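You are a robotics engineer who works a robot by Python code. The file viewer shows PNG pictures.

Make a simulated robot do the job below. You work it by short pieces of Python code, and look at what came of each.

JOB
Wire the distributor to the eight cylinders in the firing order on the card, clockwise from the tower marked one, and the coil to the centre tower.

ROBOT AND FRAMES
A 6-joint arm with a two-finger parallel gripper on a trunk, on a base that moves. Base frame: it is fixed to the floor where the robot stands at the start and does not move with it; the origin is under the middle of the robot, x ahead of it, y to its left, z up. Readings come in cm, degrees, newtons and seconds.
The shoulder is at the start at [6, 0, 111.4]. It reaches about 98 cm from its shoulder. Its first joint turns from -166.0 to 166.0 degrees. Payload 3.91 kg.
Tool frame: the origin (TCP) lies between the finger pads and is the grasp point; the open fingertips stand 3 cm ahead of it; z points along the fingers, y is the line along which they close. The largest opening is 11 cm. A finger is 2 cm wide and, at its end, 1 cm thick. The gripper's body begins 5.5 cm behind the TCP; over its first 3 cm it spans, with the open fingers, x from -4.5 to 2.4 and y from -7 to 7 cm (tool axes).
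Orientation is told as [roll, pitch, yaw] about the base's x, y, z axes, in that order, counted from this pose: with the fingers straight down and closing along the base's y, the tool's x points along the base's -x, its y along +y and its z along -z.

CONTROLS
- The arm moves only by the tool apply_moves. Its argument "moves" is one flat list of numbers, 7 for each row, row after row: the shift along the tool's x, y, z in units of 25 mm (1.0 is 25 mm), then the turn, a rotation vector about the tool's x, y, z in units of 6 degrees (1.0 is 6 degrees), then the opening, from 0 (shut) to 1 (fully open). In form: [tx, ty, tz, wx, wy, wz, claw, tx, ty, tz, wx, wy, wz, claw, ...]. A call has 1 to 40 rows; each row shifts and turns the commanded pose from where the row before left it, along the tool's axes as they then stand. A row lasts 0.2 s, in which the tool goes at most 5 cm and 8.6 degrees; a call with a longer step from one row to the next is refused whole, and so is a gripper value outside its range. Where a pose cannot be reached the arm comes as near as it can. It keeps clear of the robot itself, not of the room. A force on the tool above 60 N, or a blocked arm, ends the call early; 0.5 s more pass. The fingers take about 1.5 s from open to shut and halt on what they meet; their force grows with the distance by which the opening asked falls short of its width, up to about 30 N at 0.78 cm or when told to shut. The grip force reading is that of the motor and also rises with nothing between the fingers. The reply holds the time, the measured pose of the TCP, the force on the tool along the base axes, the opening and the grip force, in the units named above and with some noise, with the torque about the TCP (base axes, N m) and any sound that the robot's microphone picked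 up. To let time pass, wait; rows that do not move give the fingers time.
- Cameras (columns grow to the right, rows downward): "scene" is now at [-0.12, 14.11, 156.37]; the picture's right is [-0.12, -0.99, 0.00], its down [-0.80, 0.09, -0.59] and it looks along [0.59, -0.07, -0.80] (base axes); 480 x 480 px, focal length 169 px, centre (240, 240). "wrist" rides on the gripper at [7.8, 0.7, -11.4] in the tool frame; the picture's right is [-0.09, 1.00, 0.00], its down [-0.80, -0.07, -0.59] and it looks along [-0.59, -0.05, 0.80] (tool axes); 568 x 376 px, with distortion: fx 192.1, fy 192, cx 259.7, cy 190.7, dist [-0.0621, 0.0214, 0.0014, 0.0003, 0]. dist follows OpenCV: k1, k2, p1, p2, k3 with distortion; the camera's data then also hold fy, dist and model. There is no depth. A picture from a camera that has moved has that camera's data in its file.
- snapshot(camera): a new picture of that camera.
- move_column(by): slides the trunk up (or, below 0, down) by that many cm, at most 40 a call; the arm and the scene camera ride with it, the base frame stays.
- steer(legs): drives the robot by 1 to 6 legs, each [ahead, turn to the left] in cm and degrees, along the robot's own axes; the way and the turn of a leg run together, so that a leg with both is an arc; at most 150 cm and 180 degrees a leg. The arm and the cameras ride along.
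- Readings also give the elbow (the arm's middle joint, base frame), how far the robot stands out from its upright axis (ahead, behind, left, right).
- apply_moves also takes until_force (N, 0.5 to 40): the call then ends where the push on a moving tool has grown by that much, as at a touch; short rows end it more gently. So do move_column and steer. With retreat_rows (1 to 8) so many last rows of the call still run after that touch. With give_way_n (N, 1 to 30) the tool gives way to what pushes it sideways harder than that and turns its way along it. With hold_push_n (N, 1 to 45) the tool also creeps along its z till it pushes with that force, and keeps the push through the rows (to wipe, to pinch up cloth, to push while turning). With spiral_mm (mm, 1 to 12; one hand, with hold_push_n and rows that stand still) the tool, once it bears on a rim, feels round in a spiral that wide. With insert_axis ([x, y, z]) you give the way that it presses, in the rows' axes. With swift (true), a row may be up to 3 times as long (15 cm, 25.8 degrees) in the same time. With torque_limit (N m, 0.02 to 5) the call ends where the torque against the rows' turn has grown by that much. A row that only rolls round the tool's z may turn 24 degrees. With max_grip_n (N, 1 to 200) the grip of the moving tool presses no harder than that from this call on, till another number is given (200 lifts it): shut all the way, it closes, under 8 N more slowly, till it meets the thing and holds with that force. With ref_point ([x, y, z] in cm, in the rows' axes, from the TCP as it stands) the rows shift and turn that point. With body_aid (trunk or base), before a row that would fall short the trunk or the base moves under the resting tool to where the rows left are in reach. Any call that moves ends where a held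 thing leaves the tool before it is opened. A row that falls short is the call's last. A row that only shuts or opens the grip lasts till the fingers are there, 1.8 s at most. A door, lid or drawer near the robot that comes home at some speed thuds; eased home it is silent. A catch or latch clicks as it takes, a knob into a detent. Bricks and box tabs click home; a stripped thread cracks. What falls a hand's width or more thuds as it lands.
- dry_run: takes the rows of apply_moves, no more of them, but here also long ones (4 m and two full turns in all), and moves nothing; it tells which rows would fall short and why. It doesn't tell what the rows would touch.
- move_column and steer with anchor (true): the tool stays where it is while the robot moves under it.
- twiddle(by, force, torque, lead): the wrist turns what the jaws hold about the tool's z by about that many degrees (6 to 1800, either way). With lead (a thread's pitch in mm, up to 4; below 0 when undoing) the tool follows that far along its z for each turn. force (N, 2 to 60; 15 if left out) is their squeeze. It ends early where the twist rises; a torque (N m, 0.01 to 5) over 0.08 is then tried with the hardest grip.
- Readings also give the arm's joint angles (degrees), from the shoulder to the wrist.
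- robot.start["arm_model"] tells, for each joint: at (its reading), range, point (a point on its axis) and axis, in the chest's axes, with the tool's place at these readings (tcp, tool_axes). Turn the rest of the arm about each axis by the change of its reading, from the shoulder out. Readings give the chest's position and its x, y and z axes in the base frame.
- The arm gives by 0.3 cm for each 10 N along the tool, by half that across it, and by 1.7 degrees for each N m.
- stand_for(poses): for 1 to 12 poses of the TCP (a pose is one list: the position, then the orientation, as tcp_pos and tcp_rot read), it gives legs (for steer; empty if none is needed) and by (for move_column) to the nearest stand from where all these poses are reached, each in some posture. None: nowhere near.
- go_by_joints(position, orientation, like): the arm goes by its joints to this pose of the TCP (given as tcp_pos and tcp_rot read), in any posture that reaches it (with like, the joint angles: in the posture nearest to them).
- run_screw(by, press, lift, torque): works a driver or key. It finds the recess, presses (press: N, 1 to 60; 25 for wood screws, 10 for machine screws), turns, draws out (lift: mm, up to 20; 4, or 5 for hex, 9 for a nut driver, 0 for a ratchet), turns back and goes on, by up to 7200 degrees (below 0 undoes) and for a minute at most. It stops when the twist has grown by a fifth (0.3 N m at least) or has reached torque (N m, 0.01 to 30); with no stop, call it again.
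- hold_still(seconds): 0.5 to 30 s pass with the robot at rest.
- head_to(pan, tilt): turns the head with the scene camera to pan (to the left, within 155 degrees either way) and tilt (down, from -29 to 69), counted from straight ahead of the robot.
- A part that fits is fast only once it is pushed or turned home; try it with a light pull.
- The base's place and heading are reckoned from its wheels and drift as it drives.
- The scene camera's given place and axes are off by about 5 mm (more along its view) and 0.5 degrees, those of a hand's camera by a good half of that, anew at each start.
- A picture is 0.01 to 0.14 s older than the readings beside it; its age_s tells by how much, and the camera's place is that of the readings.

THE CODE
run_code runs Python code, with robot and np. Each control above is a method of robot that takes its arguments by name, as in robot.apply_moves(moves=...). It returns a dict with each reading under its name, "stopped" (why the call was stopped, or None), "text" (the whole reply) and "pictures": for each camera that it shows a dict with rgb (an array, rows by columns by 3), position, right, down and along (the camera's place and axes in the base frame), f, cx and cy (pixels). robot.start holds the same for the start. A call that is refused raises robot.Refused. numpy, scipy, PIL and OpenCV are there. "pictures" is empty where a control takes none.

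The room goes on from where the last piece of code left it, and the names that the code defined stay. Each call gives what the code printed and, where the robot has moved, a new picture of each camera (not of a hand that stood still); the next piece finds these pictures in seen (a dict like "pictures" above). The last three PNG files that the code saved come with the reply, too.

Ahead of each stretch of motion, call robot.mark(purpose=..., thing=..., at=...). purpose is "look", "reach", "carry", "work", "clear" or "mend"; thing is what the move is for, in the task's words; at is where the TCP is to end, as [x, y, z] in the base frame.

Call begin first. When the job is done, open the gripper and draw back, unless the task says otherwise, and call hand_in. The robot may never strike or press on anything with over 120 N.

Request:
begin()

```text
The code runs in /workdir/runs/start0.
t: 0.0
tcp_pos: [36.53, -31.64, 115.53]
tcp_rot: [-0.1, 0.0, 0.0]
ft_force: [0.6, -0.3, -1.2]
wrist_torque: [-0.03, 0.0, 0.0]
opening: 11.0
grip_force: 0.1
joint angles: [46.1, 8.4, 0.0, 110.1, 0.0, 61.4, -46.1]
elbow: [12.48, -6.71, 150.57]
trunk travel left (down, up): [-53.9, 7.1]
robot x, y, heading: [0.07, -0.01, 0.3]
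stands out: [42.1, 26.0, 26.3, 38.7]
chest position: [0.03, 0.03, 111.35]
chest axes: [[1.0, 0.0, -0.0001], [0.0, 1.0, 0.0], [0.0001, 0.0, 1.0]]
head pan, tilt: [-6.8, 53.5]
at 0 s; pictures: scene, wrist
```

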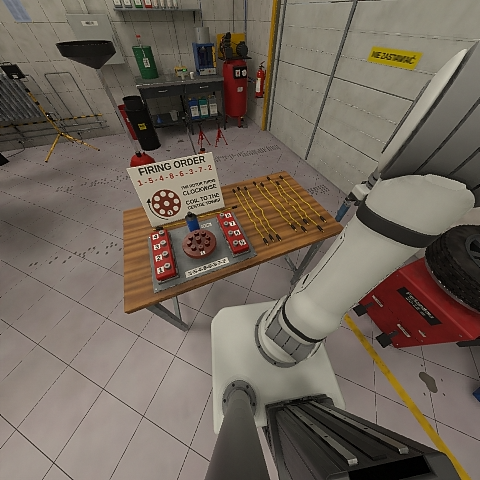

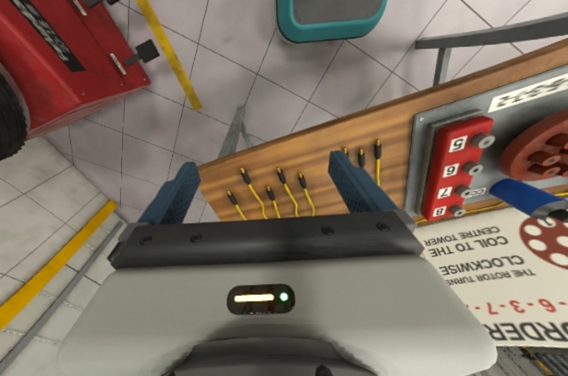

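```python
import pprint
from PIL import Image
s=robot.start
print({k:v for k,v in s.items() if k not in('pictures','text')})
for k,p in s['pictures'].items():
    print(k,{a:b for a,b in p.items() if a!='rgb'})
im=Image.fromarray(s['pictures']['scene']['rgb'])
im.crop((110,140,350,320)).resize((1440,1080),Image.LANCZOS).save('a.png')
Image.fromarray(s['pictures']['wrist']['rgb']).resize((1420,940),Image.LANCZOS).save('b.png')
```

```text
{'stopped': None, 't': 0.0, 'tcp_pos': [36.53, -31.64, 115.53], 'tcp_rot': [-0.1, 0.0, 0.0], 'ft_force': [0.6, -0.3, -1.2], 'wrist_torque': [-0.03, 0.0, 0.0], 'opening': 11.0, 'grip_force': 0.1, 'joint angles': [46.1, 8.4, 0.0, 110.1, 0.0, 61.4, -46.1], 'elbow': [12.48, -6.71, 150.57], 'trunk travel left (down, up)': [-53.9, 7.1], 'robot x, y, heading': [0.07, -0.01, 0.3], 'stands out': [42.1, 26.0, 26.3, 38.7], 'chest position': [0.03, 0.03, 111.35], 'chest axes': [[1.0, 0.0, -0.0001], [0.0, 1.0, 0.0], [0.0001, 0.0, 1.0]], 'head pan, tilt': [-6.8, 53.5], 'arm_model': {'at': [46.12, 8.45, 0.0, 110.14, -0.01, 61.41, -46.12], 'range': [[-164.0, 164.0], [-84.0, 118.0], [0.0, 0.0], [2.0, 147.0], [-164.0, 164.0], [-115.0, 115.0], [-172.0, 172.0]], 'point': [[5.99, 0.0, -15.98], [5.99, 0.0, 0.02], [7.22, -1.27, 11.89], [12.66, -6.93, 39.03], [21.12, -15.73, 36.68], [36.43, -31.65, 24.64], [36.43, -31.66, 17.64]], 'axis': [[0.0001, 0.0, -1.0], [0.7208, 0.6931, 0.0], [0.0, 0.0, 0.0], [0.7208, 0.6931, 0.0], [0.6086, -0.633, -0.4784], [0.7208, 0.6931, -0.0001], [0.0, -0.0001, -1.0]], 'slides': [False, False, False, False, False, False, False], 'tcp': [36.43, -31.66, 4.14], 'tool_axes': [[-1.0, 0.0, 0.0], [0.0, 1.0, -0.0001], [0.0, -0.0001, -1.0]]}}
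scene {'position': array([-1.2000e-01,  1.4110e+01,  1.5637e+02]), 'right': array([-0.1178, -0.993 ,  0.    ]), 'down': array([-0.7985,  0.0947, -0.5945]), 'along': array([ 0.5903, -0.07  , -0.8041]), 'f': 169.2, 'cx': 240.0, 'cy': 240.0, 'age_s': 0.041}
wrist {'position': array([ 28.63, -30.9 , 126.98]), 'right': array([ 8.740e-02,  9.962e-01, -1.000e-04]), 'down': array([ 0.8017, -0.0702,  0.5937]), 'along': array([ 0.5914, -0.052 , -0.8047]), 'f': 192.1, 'cx': 259.7, 'cy': 190.7, 'fy': 192.0, 'dist': array([-0.0621,  0.0214,  0.0014,  0.0003,  0.    ]), 'model': 'radial', 'age_s': 0.041}
at 0 s; pictures: a.png, b.png
```

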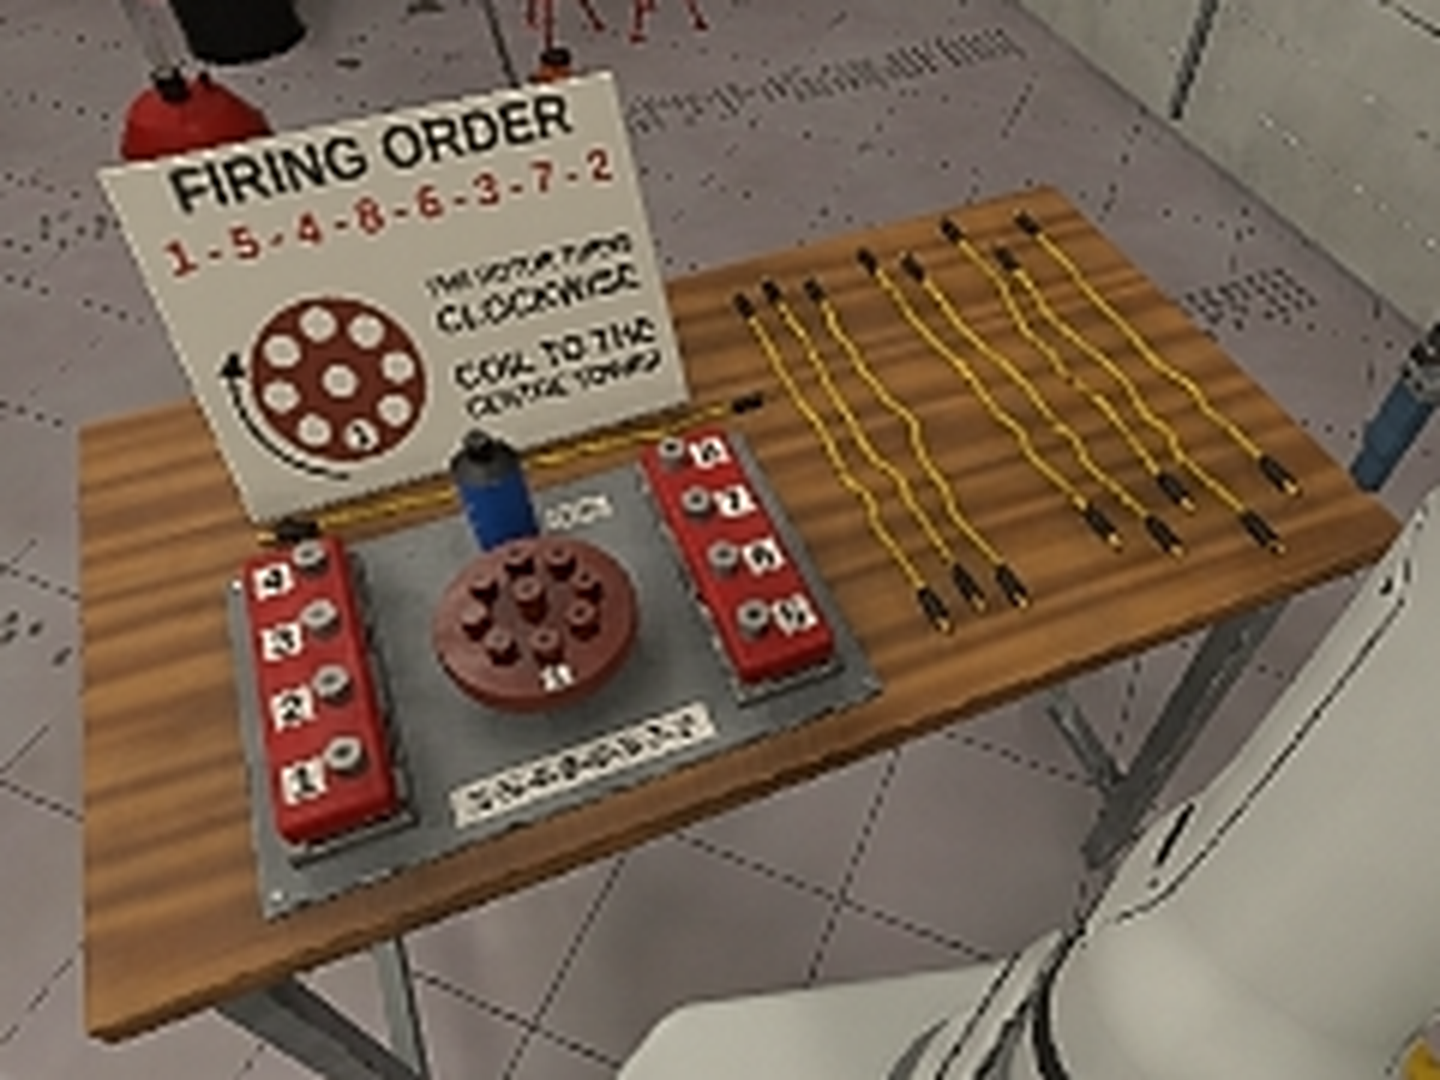

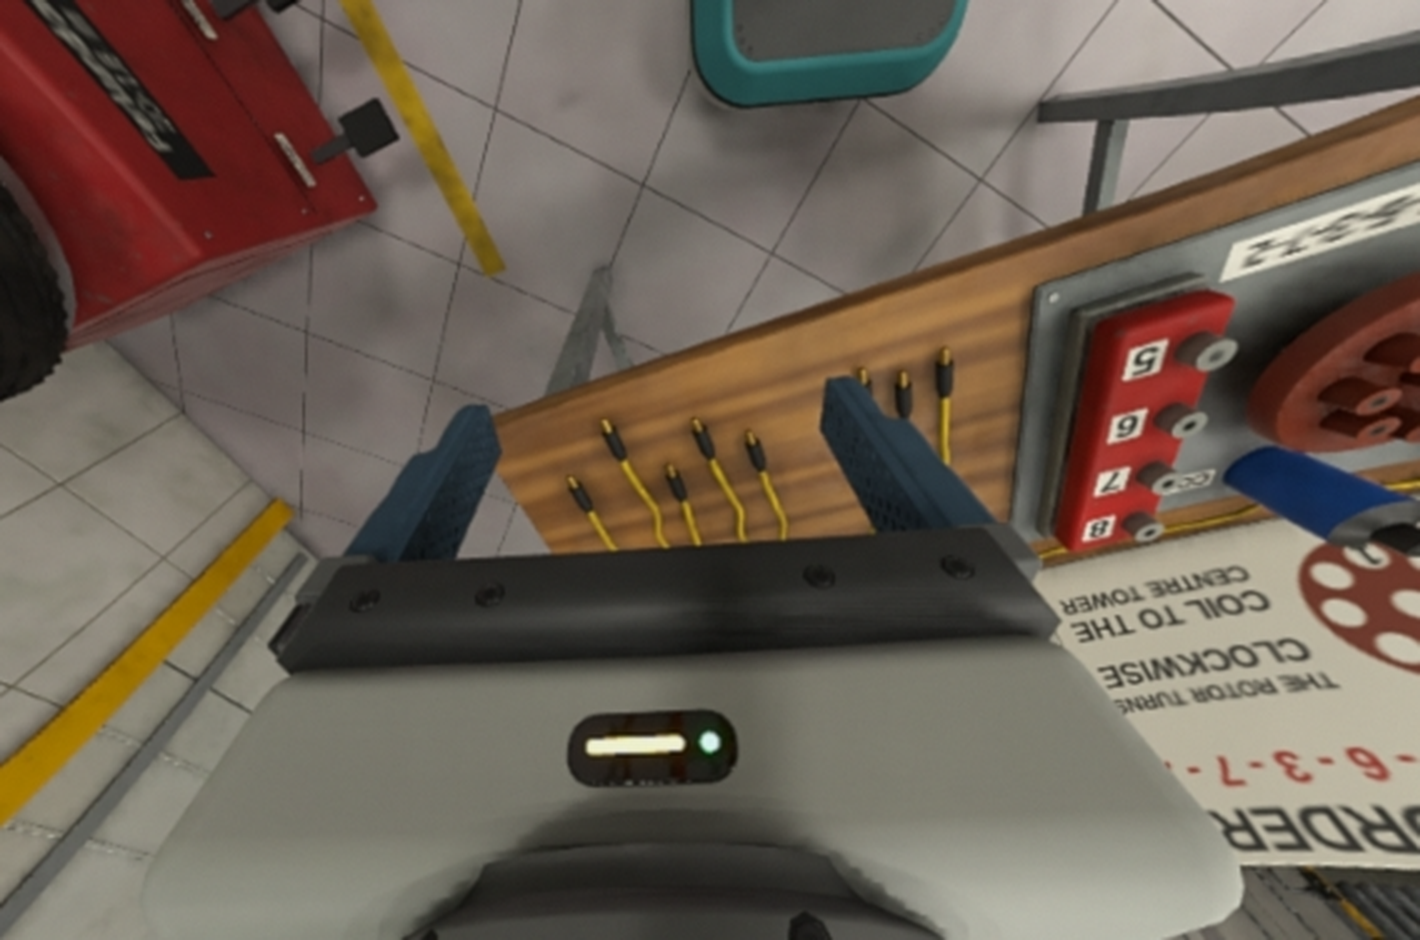

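```python
import cv2
from scipy.spatial.transform import Rotation as Rot
np.set_printoptions(precision=2,suppress=True,linewidth=160)
def ray(p,uv):
    u,v=uv
    if 'dist' in p:
        K=np.array([[p['f'],0,p['cx']],[0,p['fy'],p['cy']],[0,0,1]])
        x,y=cv2.undistortPointsIter(np.array([[[u,v]]],float),K,np.array(p['dist']),None,None,(3,50,1e-9))[0,0]
    else:
        x,y=(u-p['cx'])/p['f'],(v-p['cy'])/p['f']
    d=np.array(p['along'])+x*np.array(p['right'])+y*np.array(p['down'])
    return np.array(p['position'],float),d/np.linalg.norm(d)
def proj(p,X):
    X=np.atleast_2d(np.array(X,float))-p['position']
    z=X@p['along'];x=X@p['right']/z;y=X@p['down']/z
    if 'dist' in p:
        k1,k2,p1,p2,k3=p['dist'];r2=x*x+y*y
        c=1+k1*r2+k2*r2**2+k3*r2**3
        x,y=x*c+2*p1*x*y+p2*(r2+2*x*x),y*c+p1*(r2+2*y*y)+2*p2*x*y
    return np.stack([p['cx']+p['f']*x,p['cy']+p.get('fy',p['f'])*y],-1).squeeze()
def onz(p,uv,z):
    o,d=ray(p,uv);return o+d*(z-o[2])/d[2]
def tri(obs):
    A=np.zeros((3,3));b=np.zeros(3);rs=[]
    for p,uv in obs:
        o,d=ray(p,uv);M=np.eye(3)-np.outer(d,d);A+=M;b+=M@o;rs.append((o,M))
    X=np.linalg.solve(A,b)
    return X,[round(float(np.linalg.norm(M@(X-o))),2) for o,M in rs]
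S0=s['pictures']['scene'];W0=s['pictures']['wrist']
sc=lambda u,v:(110+u/6,140+v/6)
wr=lambda u,v:(u/2.5,v/2.5)
for n,a,b in [('c5',(753,615),(1215,353)),('c6',(722,555),(1188,424)),('c7',(696,500),(1166,483)),('c8',(671,450),(1147,530)),
  ('p1',(932,606),(945,378)),('p2',(965,582),(904,400)),('p4',(1099,522),(756,457)),('p5',(1159,532),(704,444)),('p6',(1174,487),(677,488)),('p7',(1258,528),(615,446)),('p8',(1275,472),(581,500)),('platecorner',(880,688),(1036,287))]:
    print(n,*tri([(S0,sc(*a)),(W0,wr(*b))]))
ims=[robot.snapshot(camera='scene') for i in range(6)]
print(ims[0].keys()); print(ims[0]['text'])
```

```text
c5 [45.32 10.84 93.12] [0.15, 0.15]
c6 [51.72 12.7  92.96] [0.22, 0.22]
c7 [58.04 14.36 92.94] [0.31, 0.31]
c8 [64.33 16.12 92.74] [0.29, 0.29]
p1 [49.54 -4.9  85.96] [0.12, 0.12]
p2 [51.66 -8.3  85.97] [0.05, 0.05]
p4 [ 57.41 -22.27  85.52] [0.09, 0.09]
p5 [ 55.79 -27.59  85.06] [0.04, 0.04]
p6 [ 60.87 -30.7   85.43] [0.07, 0.07]
p7 [ 55.17 -36.79  85.11] [0.02, 0.02]
p8 [ 62.37 -41.69  84.53] [0.05, 0.05]
platecorner [41.8   0.94 85.83] [0.08, 0.08]
dict_keys(['stopped', 'text', 'taken', 'pictures'])
taken
at 0 s; pictures: none, as the robot has not moved
```

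```python
def snap(cam,n=6):
    ps=[robot.snapshot(camera=cam)['pictures'][cam] for i in range(n)]
    p=dict(ps[-1]);p['rgb']=np.mean([q['rgb'].astype(float) for q in ps],0).round().astype(np.uint8)
    for k in('position','right','down','along'): p[k]=np.mean([q[k] for q in ps],0)
    return p
def crop(p,box,k,name,marks=None,gain=1.0):
    from PIL import ImageDraw
    a=p['rgb'] if isinstance(p,dict) else p
    if gain!=1.0: a=(255*(a/255.)**(1/gain)).astype(np.uint8)
    im=Image.fromarray(a).crop(box).resize(((box[2]-box[0])*k,(box[3]-box[1])*k),Image.BICUBIC)
    if marks is not None:
        d=ImageDraw.Draw(im)
        for m in np.atleast_2d(marks):
            x,y=(m[0]-box[0])*k,(m[1]-box[1])*k
            d.line([x-5,y,x+5,y],fill=(0,255,0));d.line([x,y-5,x,y+5],fill=(0,255,0))
    im.save(name)
S0=snap('scene',12);W0=snap('wrist',12)
print(S0['position'],W0['position'])
crop(S0,(140,195,260,295),11,'a.png',gain=1.2)
crop(S0,(225,165,345,255),11,'b.png',gain=1.2)
crop(W0,(320,90,568,260),6,'c.png',gain=1.2)
```

```text
[ -0.12  14.11 156.37] [ 28.63 -30.9  126.98]
at 0 s; pictures: a.png, b.png, c.png
```

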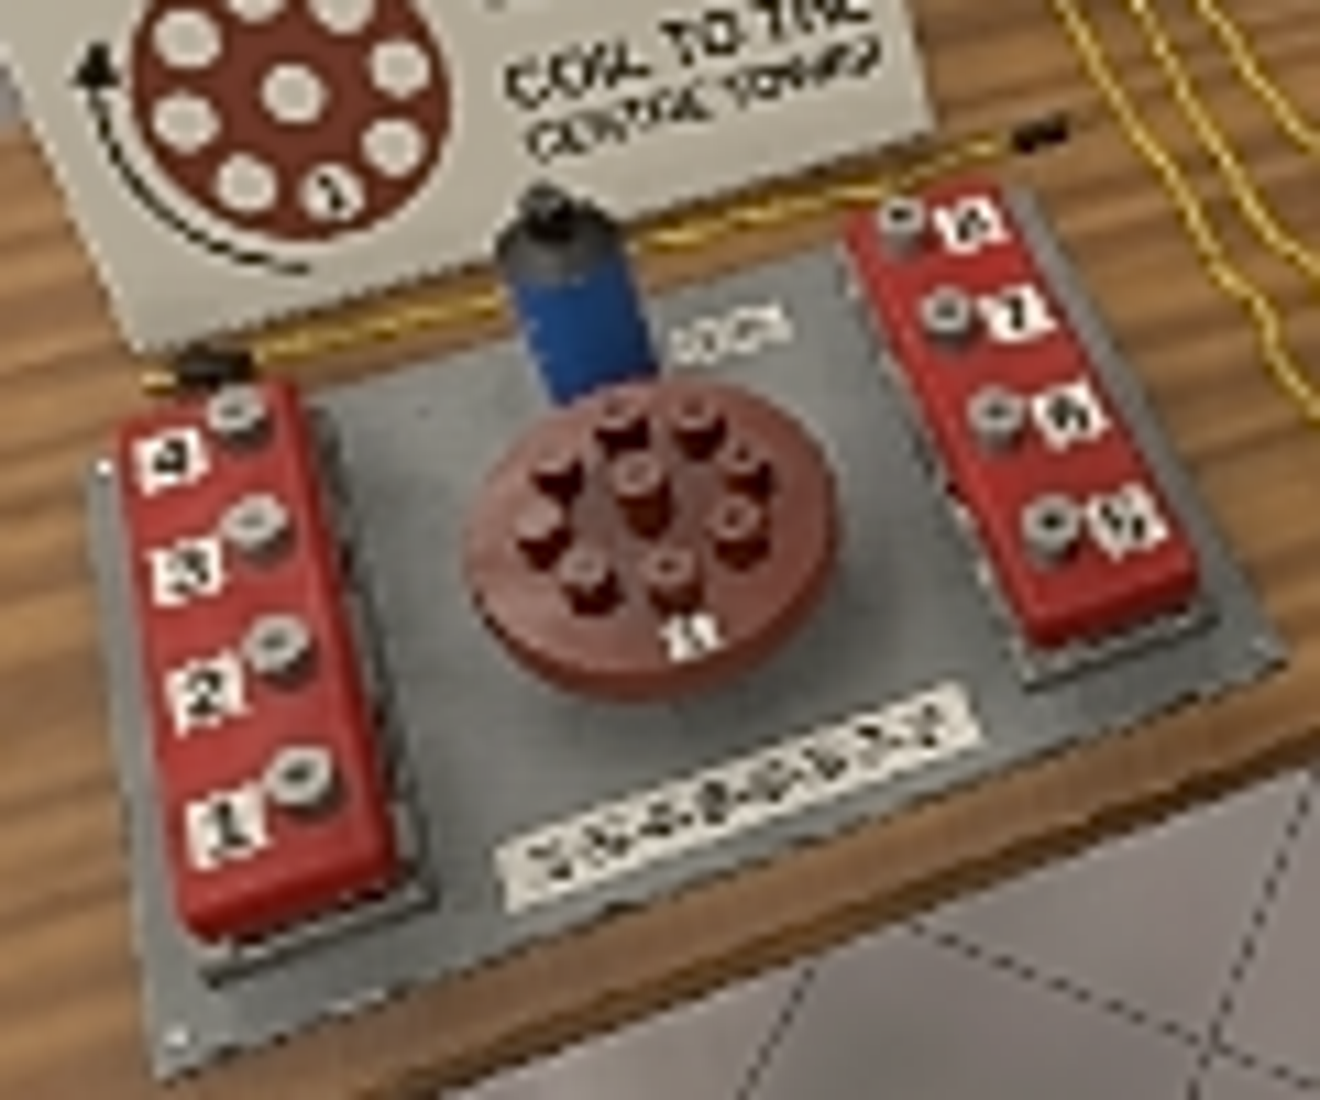

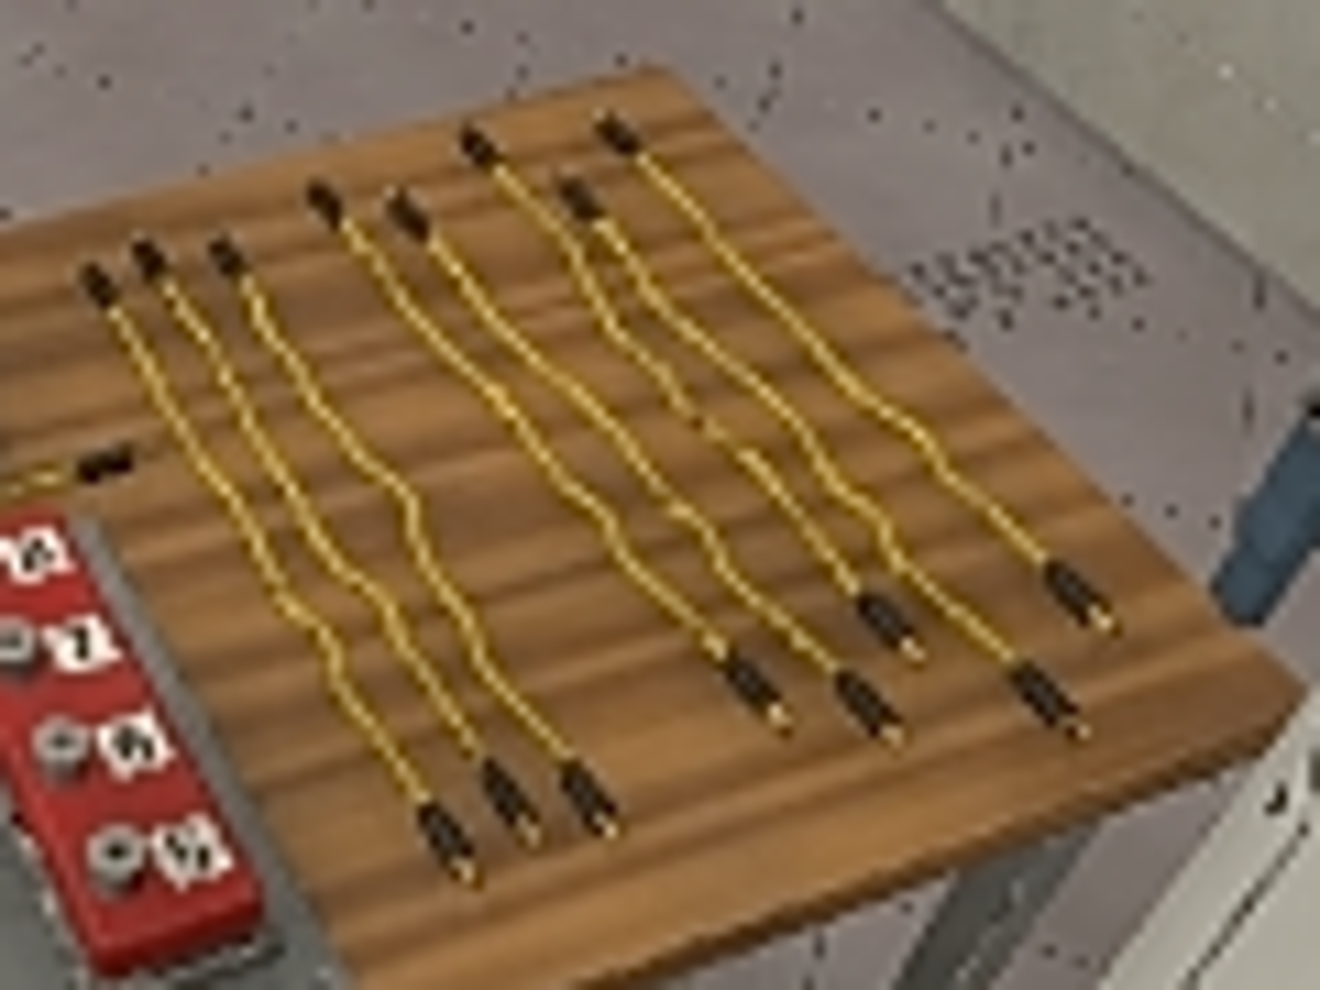

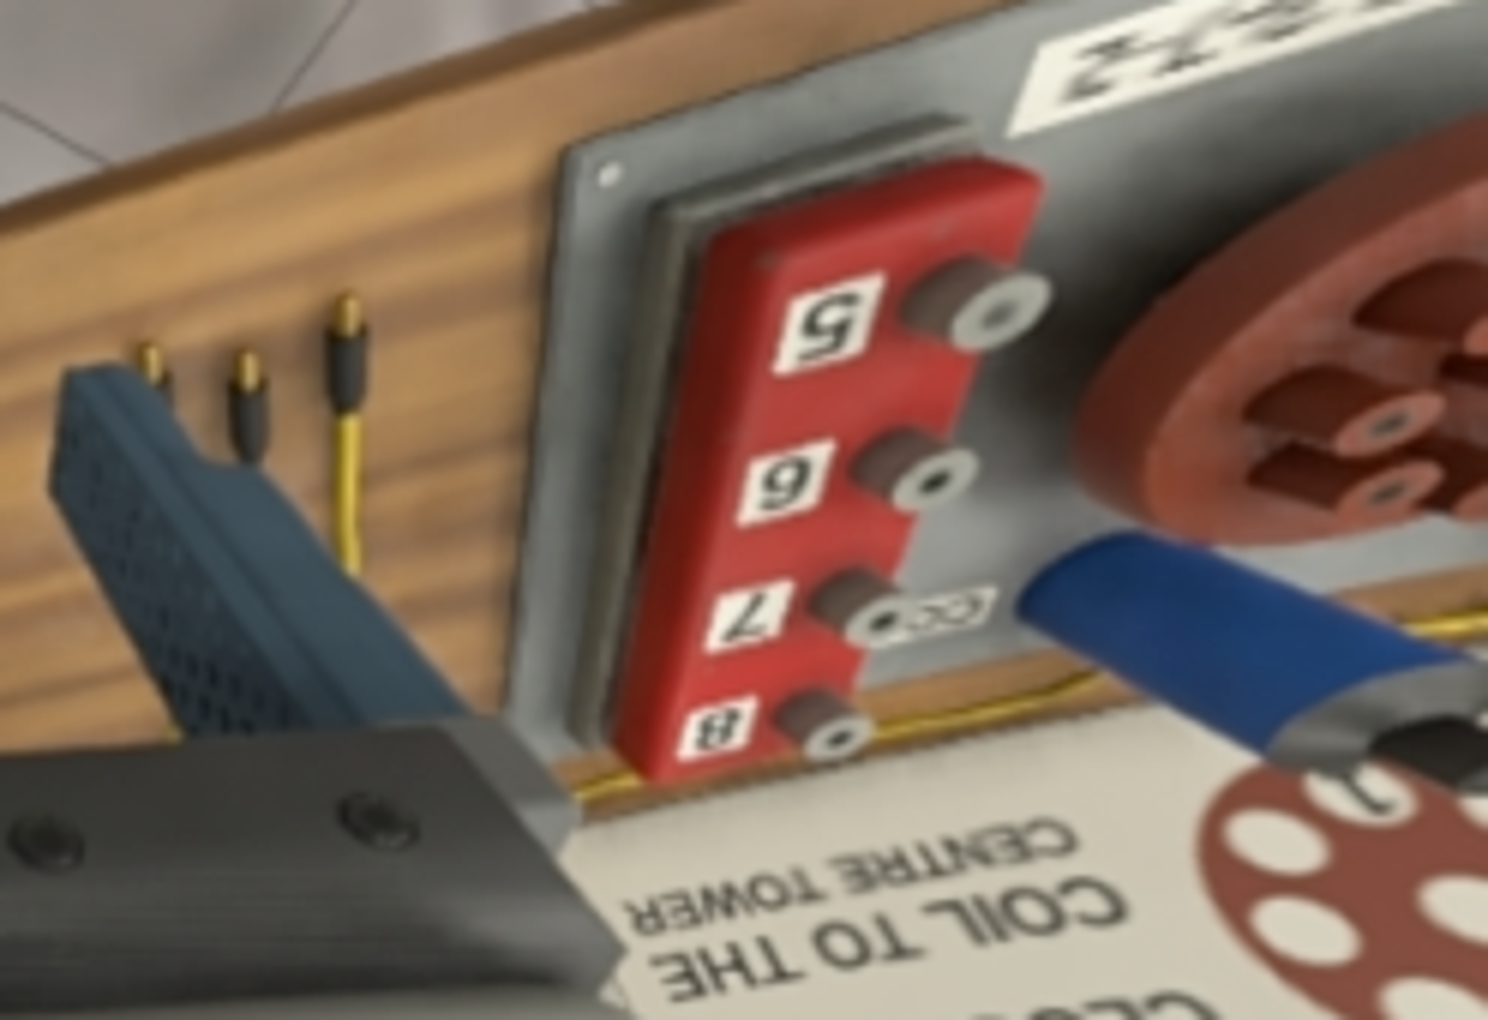

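```python
A=lambda u,v:(140+u/11,195+v/11)
B=lambda u,v:(225+u/11,165+v/11)
C=lambda u,v:(320+u/6,90+v/6)
for n,a,b in [('c5',(1050,520),(999,313)),('c6',(995,412),(934,481)),('c7',(947,313),(883,621)),('c8',(900,218),(840,738)),
   ('tA',(742,456),(1388,424)),('tB',(700,408),(1388,493)),('tA2',(736,514),(1388,424)),('tB2',(742,456),(1388,493)),('bolt',(1260,650),(608,175))]:
    print(n,*tri([(S0,A(*a)),(W0,C(*b))]))
print('p1 tip',*tri([(S0,B(473,882)),(W0,C(347,291))]))
print('p1 front',*tri([(S0,B(457,856)),(W0,C(348,330))]))
print('p1 back',*tri([(S0,B(425,803)),(W0,C(348,415))]))
for n,a in [('c1',(300,778)),('c2',(276,643)),('c3',(255,521)),('c4',(236,408))]: print(n,onz(S0,A(*a),93))
for n,a in [('t1',(668,568)),('t2',(586,568)),('t3',(540,518)),('t4',(555,455)),('t5',(620,408)),('t6',(700,408)),('t7',(742,456)),('t8',(736,514)),('tc',(638,472)),('coil',(543,200))]: print(n,onz(S0,A(*a),96),onz(S0,A(*a),99))
print('card bottom',onz(S0,A(135,358),85),onz(S0,A(938,135),85))
print('plate',onz(S0,A(165,1085),85.5),onz(S0,A(1290,660),85.5),onz(S0,A(1015,180),85.5),onz(S0,A(85,450),85.5))
print('lead9',onz(S0,A(212,366),85.5),onz(S0,A(1040,134),85.5))
near=[(441,829),(505,790),(587,790),(750,682),(863,700),(885,618),(1042,695),(1073,590)]
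far=[(98,285),(148,260),(226,258),(325,203),(406,215),(479,148),(577,198),(617,134)]
for a,b in zip(near,far):
    P,Q=onz(S0,B(*a),85.5),onz(S0,B(*b),85.5);print(P,Q,np.linalg.norm(P-Q).round(1))
print('table',[onz(S0,sc(*u),85) for u in[(90,1030),(78,432),(1050,185),(1400,525)]])
# card top corners
o,d=ray(S0,sc(98,168));print(o,d)
o,d=ray(S0,sc(612,72));print(o,d)
```

```text
c5 [45.41 10.86 93.25] [0.19, 0.19]
c6 [51.7  12.64 93.1 ] [0.28, 0.28]
c7 [57.92 14.32 93.09] [0.39, 0.39]
c8 [64.27 16.11 93.05] [0.37, 0.37]
tA [49.86 23.53 94.16] [0.39, 0.39]
tB [52.46 25.26 94.41] [0.36, 0.36]
tA2 [49.14 24.11 93.07] [1.58, 1.58]
tB2 [50.85 23.56 94.68] [1.49, 1.49]
bolt [42.26  2.07 86.48] [0.28, 0.28]
p1 tip [46.55 -5.7  86.  ] [0.08, 0.08]
p1 front [48.1  -5.27 86.01] [0.04, 0.04]
p1 back [51.57 -4.41 86.03] [0.18, 0.18]
c1 [36.69 40.41 93.  ]
c2 [42.97 42.18 93.  ]
c3 [49.23 43.92 93.  ]
c4 [55.58 45.66 93.  ]
t1 [42.66 26.09 96.  ] [40.53 25.49 99.  ]
t2 [43.04 29.28 96.  ] [40.89 28.53 99.  ]
t3 [45.7  31.22 96.  ] [43.42 30.37 99.  ]
t4 [48.85 30.8  96.  ] [46.42 29.97 99.  ]
t5 [51.05 28.24 96.  ] [48.51 27.54 99.  ]
t6 [50.66 24.92 96.  ] [48.13 24.38 99.  ]
t7 [47.9  23.19 96.  ] [45.51 22.74 99.  ]
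t8 [44.98 23.44 96.  ] [42.73 22.97 99.  ]
tc [47.57 27.39 96.  ] [45.2  26.73 99.  ]
coil [63.84 32.15 96.  ] [60.66 31.26 99.  ]
card bottom [66.54 55.21 85.  ] [78.07 13.91 85.  ]
plate [28.18 46.87 85.5 ] [41.86  0.63 85.5 ] [73.5  10.01 85.5 ] [60.35 56.22 85.5 ]
lead9 [65.08 51.01 85.5 ] [76.94  8.31 85.5 ]
[50.14 -4.99 85.5 ] [92.58  7.18 85.5 ] 44.2
[52.06 -8.52 85.5 ] [94.63  3.92 85.5 ] 44.4
[ 51.59 -12.43  85.5 ] [94.26 -0.84 85.5 ] 44.2
[ 57.31 -22.28  85.5 ] [99.03 -7.78 85.5 ] 44.2
[ 55.5  -27.51  85.5 ] [ 97.21 -12.6   85.5 ] 44.3
[ 60.72 -30.51  85.5 ] [103.66 -18.68  85.5 ] 44.5
[ 54.76 -36.49  85.5 ] [ 97.67 -23.65  85.5 ] 44.8
[ 61.48 -40.95  85.5 ] [104.13 -27.96  85.5 ] 44.6
table [array([22.33, 57.71, 85.  ]), array([81.18, 74.89, 85.  ]), array([112.5 , -33.31,  85.  ]), array([ 54.08, -50.06,  85.  ])]
[ -0.12  14.11 156.37] [ 0.79  0.44 -0.43]
[ -0.12  14.11 156.37] [ 0.9   0.04 -0.43]
at 0 s; pictures: none, as the robot has not moved
```

```python
import time
from scipy.optimize import least_squares
R0=np.diag([-1.,1,-1])
def rpy2R(r): return Rot.from_euler('xyz',r,degrees=True).as_matrix()@R0
def R2rpy(R): return Rot.from_matrix(R@R0.T).as_euler('xyz',degrees=True)
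AM=s['arm_model'];JI=[0,1,3,4,5,6]
Jat=np.array(AM['at'])[JI];Jr=np.array(AM['range'])[JI];Jp=np.array(AM['point'])[JI];Ja=np.array(AM['axis'])[JI];Ja/=np.linalg.norm(Ja,axis=1)[:,None]
def fk(q,chest=(0,0,111.35),hd=0,links=False):
    R=np.eye(3);t=np.zeros(3);L=[]
    for i in range(6):
        L.append(R@Jp[i]+t)
        Ri=cv2.Rodrigues(Ja[i]*np.radians(q[i]-Jat[i]))[0]
        t=R@(Jp[i]-Ri@Jp[i])+t;R=R@Ri
    H=Rot.from_euler('z',hd,degrees=True).as_matrix()
    P=H@(R@np.array(AM['tcp'])+t)+chest;RR=H@R@np.array(AM['tool_axes']).T
    if links: return P,RR,[H@l+chest for l in L]
    return P,RR
def ik(P,R,q0=None,chest=(0,0,111.35),hd=0,lim=True):
    q0=Jat if q0 is None else np.array(q0,float)
    def f(q):
        p,r=fk(q,chest,hd);return np.r_[p-P,20*cv2.Rodrigues(r@R.T)[0].ravel()]
    if lim: o=least_squares(f,np.clip(q0,Jr[:,0]+.01,Jr[:,1]-.01),bounds=(Jr[:,0],Jr[:,1]))
    else: o=least_squares(f,q0)
    return o.x,np.linalg.norm(o.fun)
TH=np.radians(16);U=np.array([np.cos(TH),np.sin(TH),0]);V=np.array([-np.sin(TH),np.cos(TH),0]);Z=np.array([0,0,1.])
T=lambda u,v,z:u*U+v*V+z*Z
iT=lambda P:np.array([np.dot(P,U),np.dot(P,V),np.array(P)[...,2]]).T
def ori(yaw,tilt):
    # yaw: base heading that the camera side points away from; tilt>0: fingers point along that heading
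    return Rot.from_euler('z',yaw,degrees=True).as_matrix()@Rot.from_euler('y',-tilt,degrees=True).as_matrix()@R0
GZ=2.4
def show(n,G,yaw,tilt,q0=None,chest=(0,0,111.35)):
    R=ori(yaw,tilt);P=G-GZ*R[:,2]
    if q0 is None: q0=[-np.degrees(np.arctan2(G[1],G[0]-6)),30,90,0,50,np.clip(-yaw,-170,170)]
    q,e=ik(P,R,q0,chest);print(n,yaw,tilt,q.round(0),round(e,2))
for cz in(111.35,100):
  ch=(0,0,cz);print('chest',cz)
  for n,u,v in[('L1',46.8,-18.6),('L4',48.9,-37.2),('L6',50,-46),('L8',47.8,-56.3)]: show(n,T(u,v,85.7),16,-45,chest=ch)
  show('L1far',T(91,-18.6,85.7),-164,-45,chest=ch)
  for n,u,v,z in[('c8',66.2,-2,95),('c5',46.6,-2,95),('T5',58.2,13.3,96.3),('T1',49.8,13.3,96.3),('c1',46.5,28.7,95),('c4',66,28.7,95)]:
    for yaw in(-20,16,50): show(n,T(u,v,z),yaw,45,chest=ch)
# finger outline in tool frame
Wt=dict(W0);Rr=rpy2R(s['tcp_rot']);Pp=np.array(s['tcp_pos'])
Wt['position']=Rr.T@(W0['position']-Pp)
for k in('right','down','along'):Wt[k]=Rr.T@W0[k]
print({k:np.round(Wt[k],4).tolist() for k in('position','right','down','along')})
def onplane(p,uv,ax,val):
    o,d=ray(p,uv);return o+d*(val-o[ax])/d[ax]
for uv in[(66,372),(52,485),(185,738),(305,728)]: print('inner',onplane(Wt,C(*uv),1,5.5))
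for uv in[(66,372),(132,367),(200,460),(245,465),(365,590),(460,712),(305,728)]: print('side',onplane(Wt,C(*uv),0,1.0))
crop(W0,(120,130,440,290),4,'a.png',gain=1.6)
```

```text
chest 111.35
L1 16 -45 [  0.  57.  89. -12.  79.  -9.] 0.0
L4 16 -45 [ 15.  68.  62. -21.  90. -23.] 0.0
L6 16 -45 [ 20.  80.  36. -25. 102. -33.] 0.0
L8 16 -45 [ 27.  91.  11. -31. 106. -46.] 2.22
L1far -164 -45 [ -2.  71.  55.  46.  14. 125.] 0.0
c8 -20 45 [-27.  36. 114. -98.  31. 136.] 0.0
c8 16 45 [-16.  33. 122.  -1. -19.   1.] 0.0
c8 50 45 [  -5.   36.  115.  100.   31. -137.] 0.0
c5 -20 45 [ -34.   22.  147. -116.   40.  166.] 0.04
c5 16 45 [-15.  19. 147.  -2. -24.   1.] 3.63
c5 50 45 [   3.   22.  147.  116.   39. -166.] 0.2
T5 -20 45 [-48.  33. 118. -80.  42. 137.] 0.0
T5 16 45 [-38.  27. 130.  39. -25. -20.] 0.0
T5 50 45 [ -25.   27.  130.  136.   26. -158.] 0.0
T1 -20 45 [-54.  27. 130. -82.  43. 147.] 0.0
T1 16 45 [ -44.   22.  143. -141.   32.  166.] 0.0
T1 50 45 [ -27.   21.  144.  148.   32. -169.] 0.0
c1 -20 45 [-71.  36. 114. -63.  53. 141.] 0.0
c1 16 45 [ -67.   29.  131. -107.   35.  152.] 0.0
c1 50 45 [-54.  26. 138.   6. -29.  -2.] 0.0
c4 -20 45 [-56.  49.  85. -61.  52. 119.] 0.0
c4 16 45 [-51.  41. 104.  81. -24. -54.] 0.0
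c4 50 45 [-40.  39. 108. -31. -13.  23.] 0.0
chest 100
L1 16 -45 [  0.  45.  90. -12.  88. -12.] 0.0
L4 16 -45 [ 15.  58.  64. -22.  98. -26.] 0.0
L6 16 -45 [ 20.  69.  40. -26. 108. -36.] 0.0
L8 16 -45 [ 27.  83.  11. -33. 114. -50.] 1.88
L1far -164 -45 [ -2.  61.  58.  30.  20. 142.] 0.0
c8 -20 45 [-27.  24. 112. -74.  33. 108.] 0.0
c8 16 45 [-16.  20. 119.  -5.  -4.   5.] 0.0
c8 50 45 [  -5.   24.  112.   75.   31. -108.] 0.0
c5 -20 45 [-34.   2. 144. -85.  35. 128.] 0.0
c5 16 45 [-15.  -3. 147.  -6.  -6.   5.] 1.58
c5 50 45 [   3.    2.  144.   86.   34. -128.] 0.0
T5 -20 45 [-48.  21. 115. -65.  46. 116.] 0.0
T5 16 45 [-38.  13. 127.  81. -16. -65.] 0.0
T5 50 45 [ -25.   13.  127.   95.   18. -114.] 0.0
T1 -20 45 [-54.  13. 127. -65.  49. 124.] 0.0
T1 16 45 [ -44.    4.  139. -102.   20.  123.] 0.0
T1 50 45 [ -27.    3.  140.  109.   17. -126.] 0.0
c1 -20 45 [-71.  24. 111. -54.  60. 126.] 0.0
c1 16 45 [-67.  14. 128. -81.  34. 120.] 0.0
c1 50 45 [-54.   9. 135.  17.  -9. -14.] 0.0
c4 -20 45 [-56.  40.  83. -54.  58. 107.] 0.0
c4 16 45 [-51.  30. 101. -70.  25.  94.] 0.0
c4 50 45 [-40.  28. 106.  71.   7. -78.] 0.0
{'position': [7.9, 0.72, -11.4513], 'right': [-0.0874, 0.9962, -0.0016], 'down': [-0.8017, -0.0712, -0.5936], 'along': [-0.5914, -0.0506, 0.8048]}
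inner [1.38 5.5  1.64]
inner [-0.22  5.5   1.59]
inner [-0.38  5.5  -3.09]
inner [ 1.3   5.5  -4.77]
side [1.   5.78 2.41]
side [1.   6.65 2.42]
side [ 1.    6.57 -0.05]
side [ 1.    7.01 -0.23]
side [ 1.    7.14 -2.66]
side [ 1.    7.06 -4.41]
side [ 1.    5.72 -4.47]
at 0 s; pictures: a.png
```

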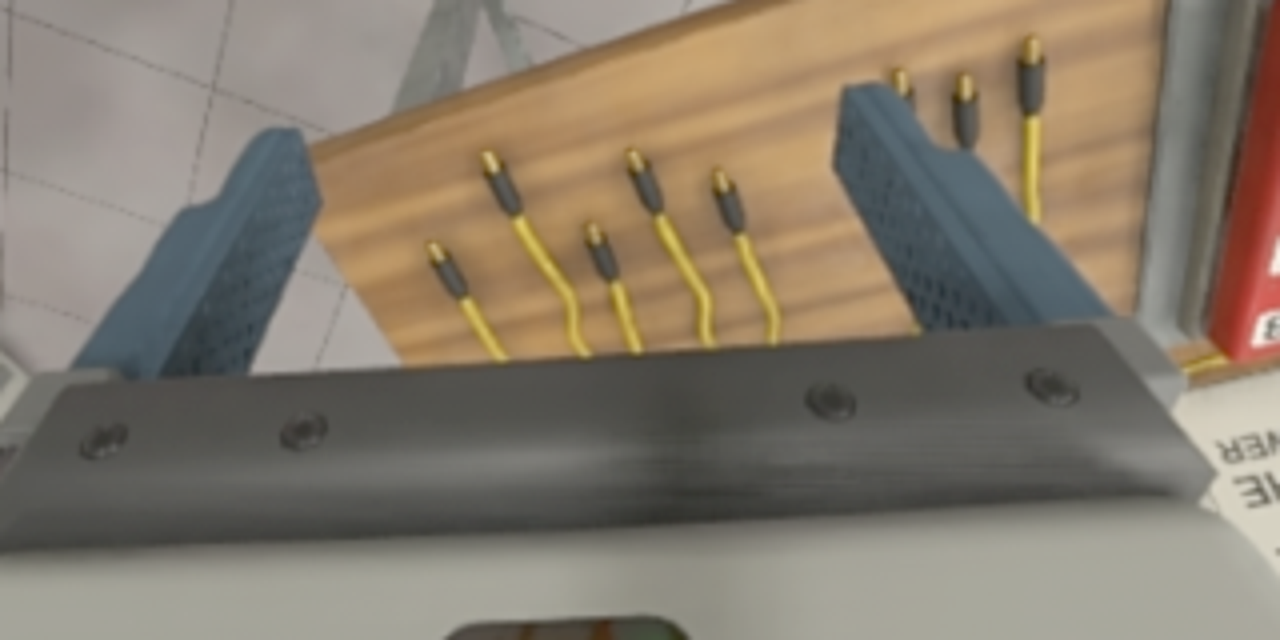

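```python
# fast analytic IK (standard posture) in chest frame
a1=np.hypot(*(Jp[2]-Jp[1])[:2]);
e0=np.array([np.hypot(*(Jp[2]-Jp[1])[:2]),(Jp[2]-Jp[1])[2]]);w0=np.array([np.hypot(*(Jp[4]-Jp[1])[:2]),(Jp[4]-Jp[1])[2]])-e0
L1_,L2_=np.linalg.norm(e0),np.linalg.norm(w0)
o1=np.degrees(np.arctan2(*e0))-Jat[1];o2=np.degrees(np.arctan2(*w0))-Jat[1]-Jat[2]
def aik(P,R,chest,hd):
    H=Rot.from_euler('z',hd,degrees=True).as_matrix()
    p=H.T@(P-chest);r=H.T@R
    w=p-20.5*r[:,2]-np.array([5.99,0,0.02])
    q1=-np.degrees(np.arctan2(w[1],w[0]));D=np.hypot(w[0],w[1]);d=np.hypot(D,w[2])
    c=(d*d-L1_**2-L2_**2)/(2*L1_*L2_)
    if abs(c)>1: return None
    el=np.arccos(c);ph=np.arctan2(D,w[2])-np.arctan2(L2_*np.sin(el),L1_+L2_*np.cos(el))
    q2=np.degrees(ph)-o1;q3=np.degrees(ph+el)-o2-q2
    F=Rot.from_euler('ZY',[-q1,q2+q3],degrees=True).as_matrix()
    M=F.T@r
    q5=np.degrees(np.arccos(np.clip(M[2,2],-1,1)));q4=np.degrees(np.arctan2(M[1,2],M[0,2]));q6=np.degrees(np.arctan2(M[2,1],-M[2,0]))
    return np.array([q1,q2,q3,q4,q5,q6])
print(aik(np.array(s['tcp_pos']),rpy2R(s['tcp_rot']),np.array([0,0,111.35]),0))
poses=[]
for n,u,v in[('L1',46.8,-18.6),('L3',46.2,-26.2),('L4',48.9,-37.2),('L6',50,-46),('L7',42.6,-50.2),('L8',47.8,-56.3)]: poses.append((n,T(u,v,85.7),16,-45))
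for n,u,v,h in[('F1',91,-18.6,-12),('F2',80,-18,-25),('F3',70,-20,-55),('F4',55,-22,-90)]: poses.append((n,T(u,v,85.7),16+h+180,-45))
for n,u,v,z,y in[('c8',66.2,-2,95,0),('c7',59.7,-2,95,60),('c6',53.2,-2,95,0),('c5',46.6,-2,95,0),('T5',58.2,13.3,96.3,0),('T1',49.8,13.3,96.3,0),('T8',51,10.3,96.3,0),('T2',51,16.3,96.3,0),('c1',46.5,28.7,95,0),('c4',66,28.7,95,0),('coil',67,13.3,102,0)]: poses.append((n,T(u,v,z),16+y,45))
def marg(q):
    if q is None: return -99
    return min(q[2]-15,147-q[2],118-q[1],(q[4]-15),115-q[4],164-abs(q[3]))
res=[]
for bu in range(-8,20,2):
  for bv in range(-36,2,2):
    for cz in range(80,119,3):
        ch=T(bu,bv,cz);m=[]
        for n,G,y,t in poses:
            R=ori(y,t);m.append(marg(aik(G-GZ*R[:,2],R,ch,16)))
        res.append((min(m),bu,bv,cz,poses[int(np.argmin(m))][0]))
res.sort(reverse=True)
for r in res[:15]:print(r)
_,bu,bv,cz,_=res[0]
for n,G,y,t in poses:
    R=ori(y,t);print(n,aik(G-GZ*R[:,2],R,T(bu,bv,cz),16).round(0))
```

```text
[ 45.98   8.48 110.04  -0.08  61.41 -45.94]
(np.float64(15.234306850683936), 14, -34, 83, 'F1')
(np.float64(15.100735850844124), 4, -32, 89, 'F1')
(np.float64(15.044985818759969), 12, -34, 83, 'L6')
(np.float64(14.675258076693115), 2, -32, 92, 'F1')
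(np.float64(14.606630572263533), 12, -32, 83, 'F1')
(np.float64(14.602145355728503), 10, -34, 86, 'F1')
(np.float64(14.501907352073172), 16, -34, 83, 'F1')
(np.float64(14.35876098757555), 8, -32, 86, 'F1')
(np.float64(14.301749136537538), 6, -32, 86, 'L6')
(np.float64(14.239591140525135), 16, -36, 83, 'c7')
(np.float64(14.148655360302683), 6, -30, 86, 'L6')
(np.float64(13.967060059086776), 18, -32, 80, 'L4')
(np.float64(13.953973314841349), 18, -34, 83, 'F1')
(np.float64(13.867450131114268), 18, -34, 80, 'L4')
(np.float64(13.828673937931683), 2, -30, 89, 'L6')
L1 [-20.  14. 112.  14.  97.  16.]
L3 [-10.  11. 116.   7.  97.   8.]
L4 [  4.  14. 113.  -3.  98.  -3.]
L6 [ 15.  17. 108. -10.  99. -12.]
L7 [ 23.  10. 118. -16.  94. -18.]
L8 [ 27.  19. 105. -19.  97. -22.]
F1 [ -19.   31.   87.  -46.   30. -115.]
F2 [-27.  21. 102. -58.  41. -88.]
F3 [-34.  19. 106. -51.  66. -65.]
F4 [-39.  14. 113. -34.  86. -39.]
c8 [-47.   7. 107. -48.  44.  76.]
c7 [-30.  -4. 118.  43.  32. -61.]
c6 [-62.  -4. 119. -51.  53.  90.]
c5 [-72.  -8. 122. -51.  60.  96.]
T5 [-65.  18.  90. -48.  60.  85.]
T1 [-74.  14.  96. -48.  65.  93.]
T8 [-72.  10. 100. -49.  63.  92.]
T2 [-74.  18.  89. -48.  66.  91.]
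c1 [-81.  36.  63. -46.  77.  90.]
c4 [-65.  49.  40. -42.  73.  71.]
coil [-57.  23.  73. -42.  63.  70.]
at 0 s; pictures: none, as the robot has not moved
```

```python
for bv in(-16,-20,-24,-28):
    r=[x for x in res if x[2]==bv][:3];print(r)
for (bu,bv,cz,hd) in[(6,-24,89,26),(8,-22,86,26)]:
    print(bu,bv,cz)
    for n,G,y,t in poses:
        R=ori(y,t);q=aik(G-GZ*R[:,2],R,T(bu,bv,cz),hd);print(n,None if q is None else q.round(0))
for n,uv in[('mach',(349,308)),('mach2',(395,347)),('pedal',(384,342)),('rleg',(291,283)),('lleg',(187,329))]:
    P=onz(S0,uv,0);print(n,P,iT(P))
for n,uv in[('mach',(148,82)),('pedal',(148,50)),('rleg',(241,107)),('lleg',(416,45))]:
    P=onz(W0,uv,0);print(n,P,iT(P))
crop(S0,(100,200,480,480),3,'a.png')
```

```text
[(np.float64(8.49437302236133), 10, -16, 80, 'L8'), (np.float64(8.112850743066446), 12, -16, 80, 'F1'), (np.float64(8.060202614666512), 8, -16, 83, 'F1')]
[(np.float64(10.120015887509382), 4, -20, 86, 'L8'), (np.float64(9.878828590059975), 12, -20, 80, 'F1'), (np.float64(9.731811380774946), 8, -20, 83, 'F1')]
[(np.float64(11.633270384807773), 8, -24, 83, 'L6'), (np.float64(11.49509772322854), 4, -24, 86, 'L8'), (np.float64(10.999559777699062), 12, -24, 80, 'L6')]
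[(np.float64(13.538431443046022), 2, -28, 89, 'L6'), (np.float64(13.105722878857542), 6, -28, 86, 'F1'), (np.float64(12.894279917426552), 10, -28, 83, 'F1')]
6 -24 89
L1 [  5.  26. 105.   3.  94.   4.]
L3 [ 14.  25. 106.  -3.  93.  -3.]
L4 [ 25.  30.  97. -11.  96. -12.]
L6 [ 33.  35.  89. -16.  98. -19.]
L7 [ 40.  29.  99. -21.  92. -23.]
L8 [ 43.  39.  82. -23.  98. -28.]
F1 [   3.   42.   77.  -38.   22. -131.]
F2 [ -2.  30.  98. -64.  29. -91.]
F3 [ -8.  26. 105. -59.  52. -67.]
F4 [-12.  20. 114. -44.  72. -44.]
c8 [-19.   9. 113. -52.  26.  71.]
c7 [  0.   5. 118.  58.  40. -91.]
c6 [-30.  -5. 130. -59.  32.  85.]
c5 [-39. -12. 136. -59.  38.  91.]
T5 [-40.  13. 106. -54.  43.  85.]
T1 [-49.   7. 114. -55.  48.  94.]
T8 [-45.   4. 117. -56.  45.  92.]
T2 [-50.  11. 109. -54.  49.  93.]
c1 [-60.  24.  92. -51.  59.  96.]
c4 [-44.  38.  69. -46.  53.  76.]
coil [-33.  19.  88. -43.  45.  66.]
8 -22 86
L1 [  7.  21. 108.   2.  96.   2.]
L3 [ 16.  21. 108.  -4.  96.  -5.]
L4 [ 28.  27.  99. -12.  98. -14.]
L6 [ 36.  32.  89. -18. 100. -22.]
L7 [ 43.  26.  99. -23.  94. -27.]
L8 [ 45.  37.  81. -24. 100. -31.]
F1 [   5.   37.   81.  -34.   22. -136.]
F2 [ -1.  25. 101. -61.  28. -95.]
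F3 [ -7.  21. 108. -58.  52. -70.]
F4 [-10.  15. 117. -44.  73. -47.]
c8 [-18.   4. 115. -46.  27.  63.]
c7 [  3.   0. 119.  54.  44. -88.]
c6 [-29. -11. 131. -52.  35.  77.]
c5 [-39. -19. 137. -52.  42.  83.]
T5 [-41.   8. 108. -51.  45.  82.]
T1 [-50.   2. 115. -52.  51.  90.]
T8 [-46.  -1. 118. -53.  48.  88.]
T2 [-51.   6. 110. -52.  52.  90.]
c1 [-62.  19.  94. -50.  61.  95.]
c4 [-44.  32.  73. -45.  54.  75.]
coil [-33.  14.  90. -41.  47.  64.]
mach [ 28.89 -86.58   0.  ] [  3.91 -91.19   0.  ]
mach2 [  -3.11 -107.77    0.  ] [ -32.7  -102.74    0.  ]
pedal [   1.05 -101.3     0.  ] [-26.92 -97.67   0.  ]
rleg [ 57.48 -42.41   0.  ] [ 43.57 -56.61   0.  ]
lleg [28.89 54.83  0.  ] [42.88 44.75  0.  ]
mach [ 36.05 -98.19   0.  ] [   7.59 -104.33    0.  ]
pedal [ 20.94 -91.72   0.  ] [ -5.15 -93.93   0.  ]
rleg [ 55.81 -45.1    0.  ] [ 41.22 -58.73   0.  ]
lleg [31.23 53.89  0.  ] [44.88 43.2   0.  ]
at 0 s; pictures: a.png
```

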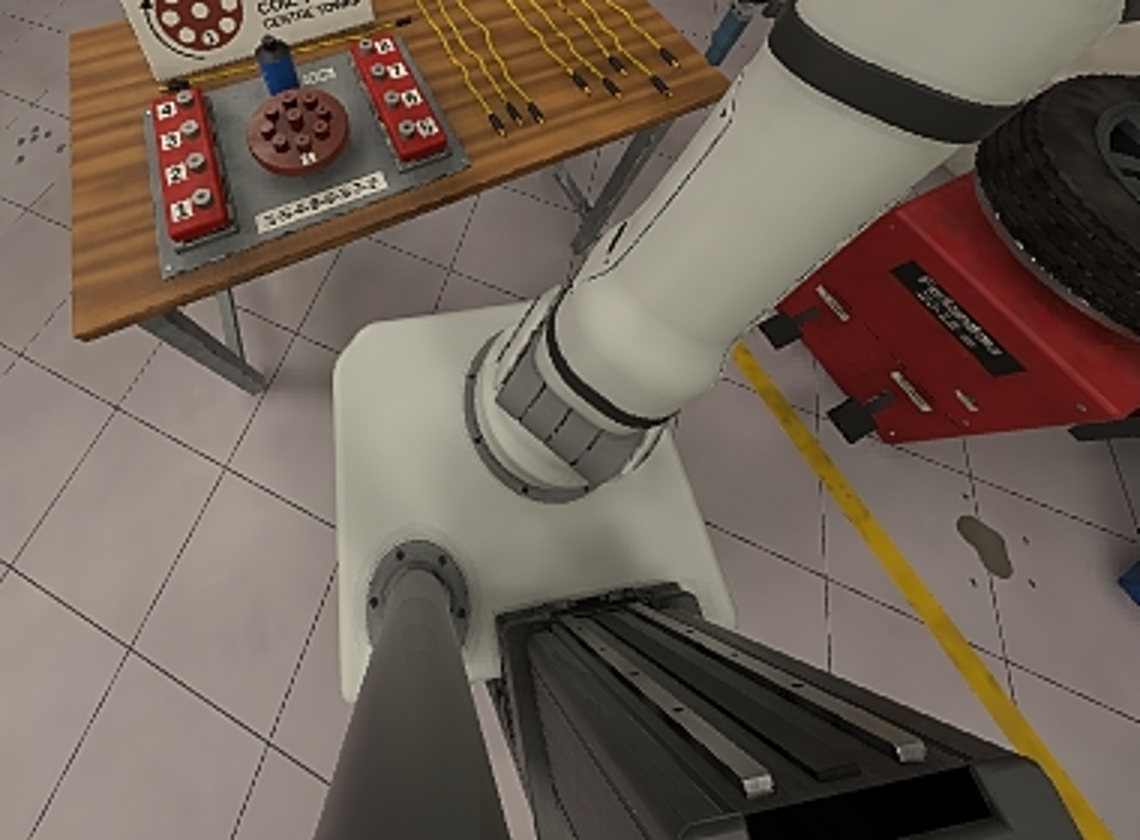

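```python
robot.mark(purpose='reach',thing='first ignition lead',at=[50.1,-5.0,87.5])
r=robot.steer(legs=[[0,-60.3],[24.7,0],[0,86]])
print(r['text'])
S1=snap('scene',8);W1=snap('wrist',8)
crop(S1,(60,100,420,340),4,'a.png',gain=1.2)
crop(W1,(0,0,568,376),2,'b.png',gain=1.2)
```

```text
t: 9.1
tcp_pos: [59.78, -35.22, 115.33]
tcp_rot: [-0.2, -0.2, 25.2]
ft_force: [0.4, 0.2, -0.1]
wrist_torque: [-0.01, 0.04, -0.01]
opening: 11.0
grip_force: 0.1
joint angles: [46.0, 8.3, 0.0, 110.4, 0.0, 61.2, -46.0]
elbow: [27.34, -23.1, 150.65]
trunk travel left (down, up): [-53.9, 7.1]
robot x, y, heading: [13.39, -22.19, 25.4]
stands out: [42.1, 26.0, 26.3, 38.6]
chest position: [13.32, -22.12, 111.43]
chest axes: [[0.9052, 0.425, -0.0005], [-0.425, 0.9052, 0.0001], [0.0005, 0.0001, 1.0]]
head pan, tilt: [-6.8, 53.5]
at 9 s; pictures: scene, wrist, a.png, b.png
```

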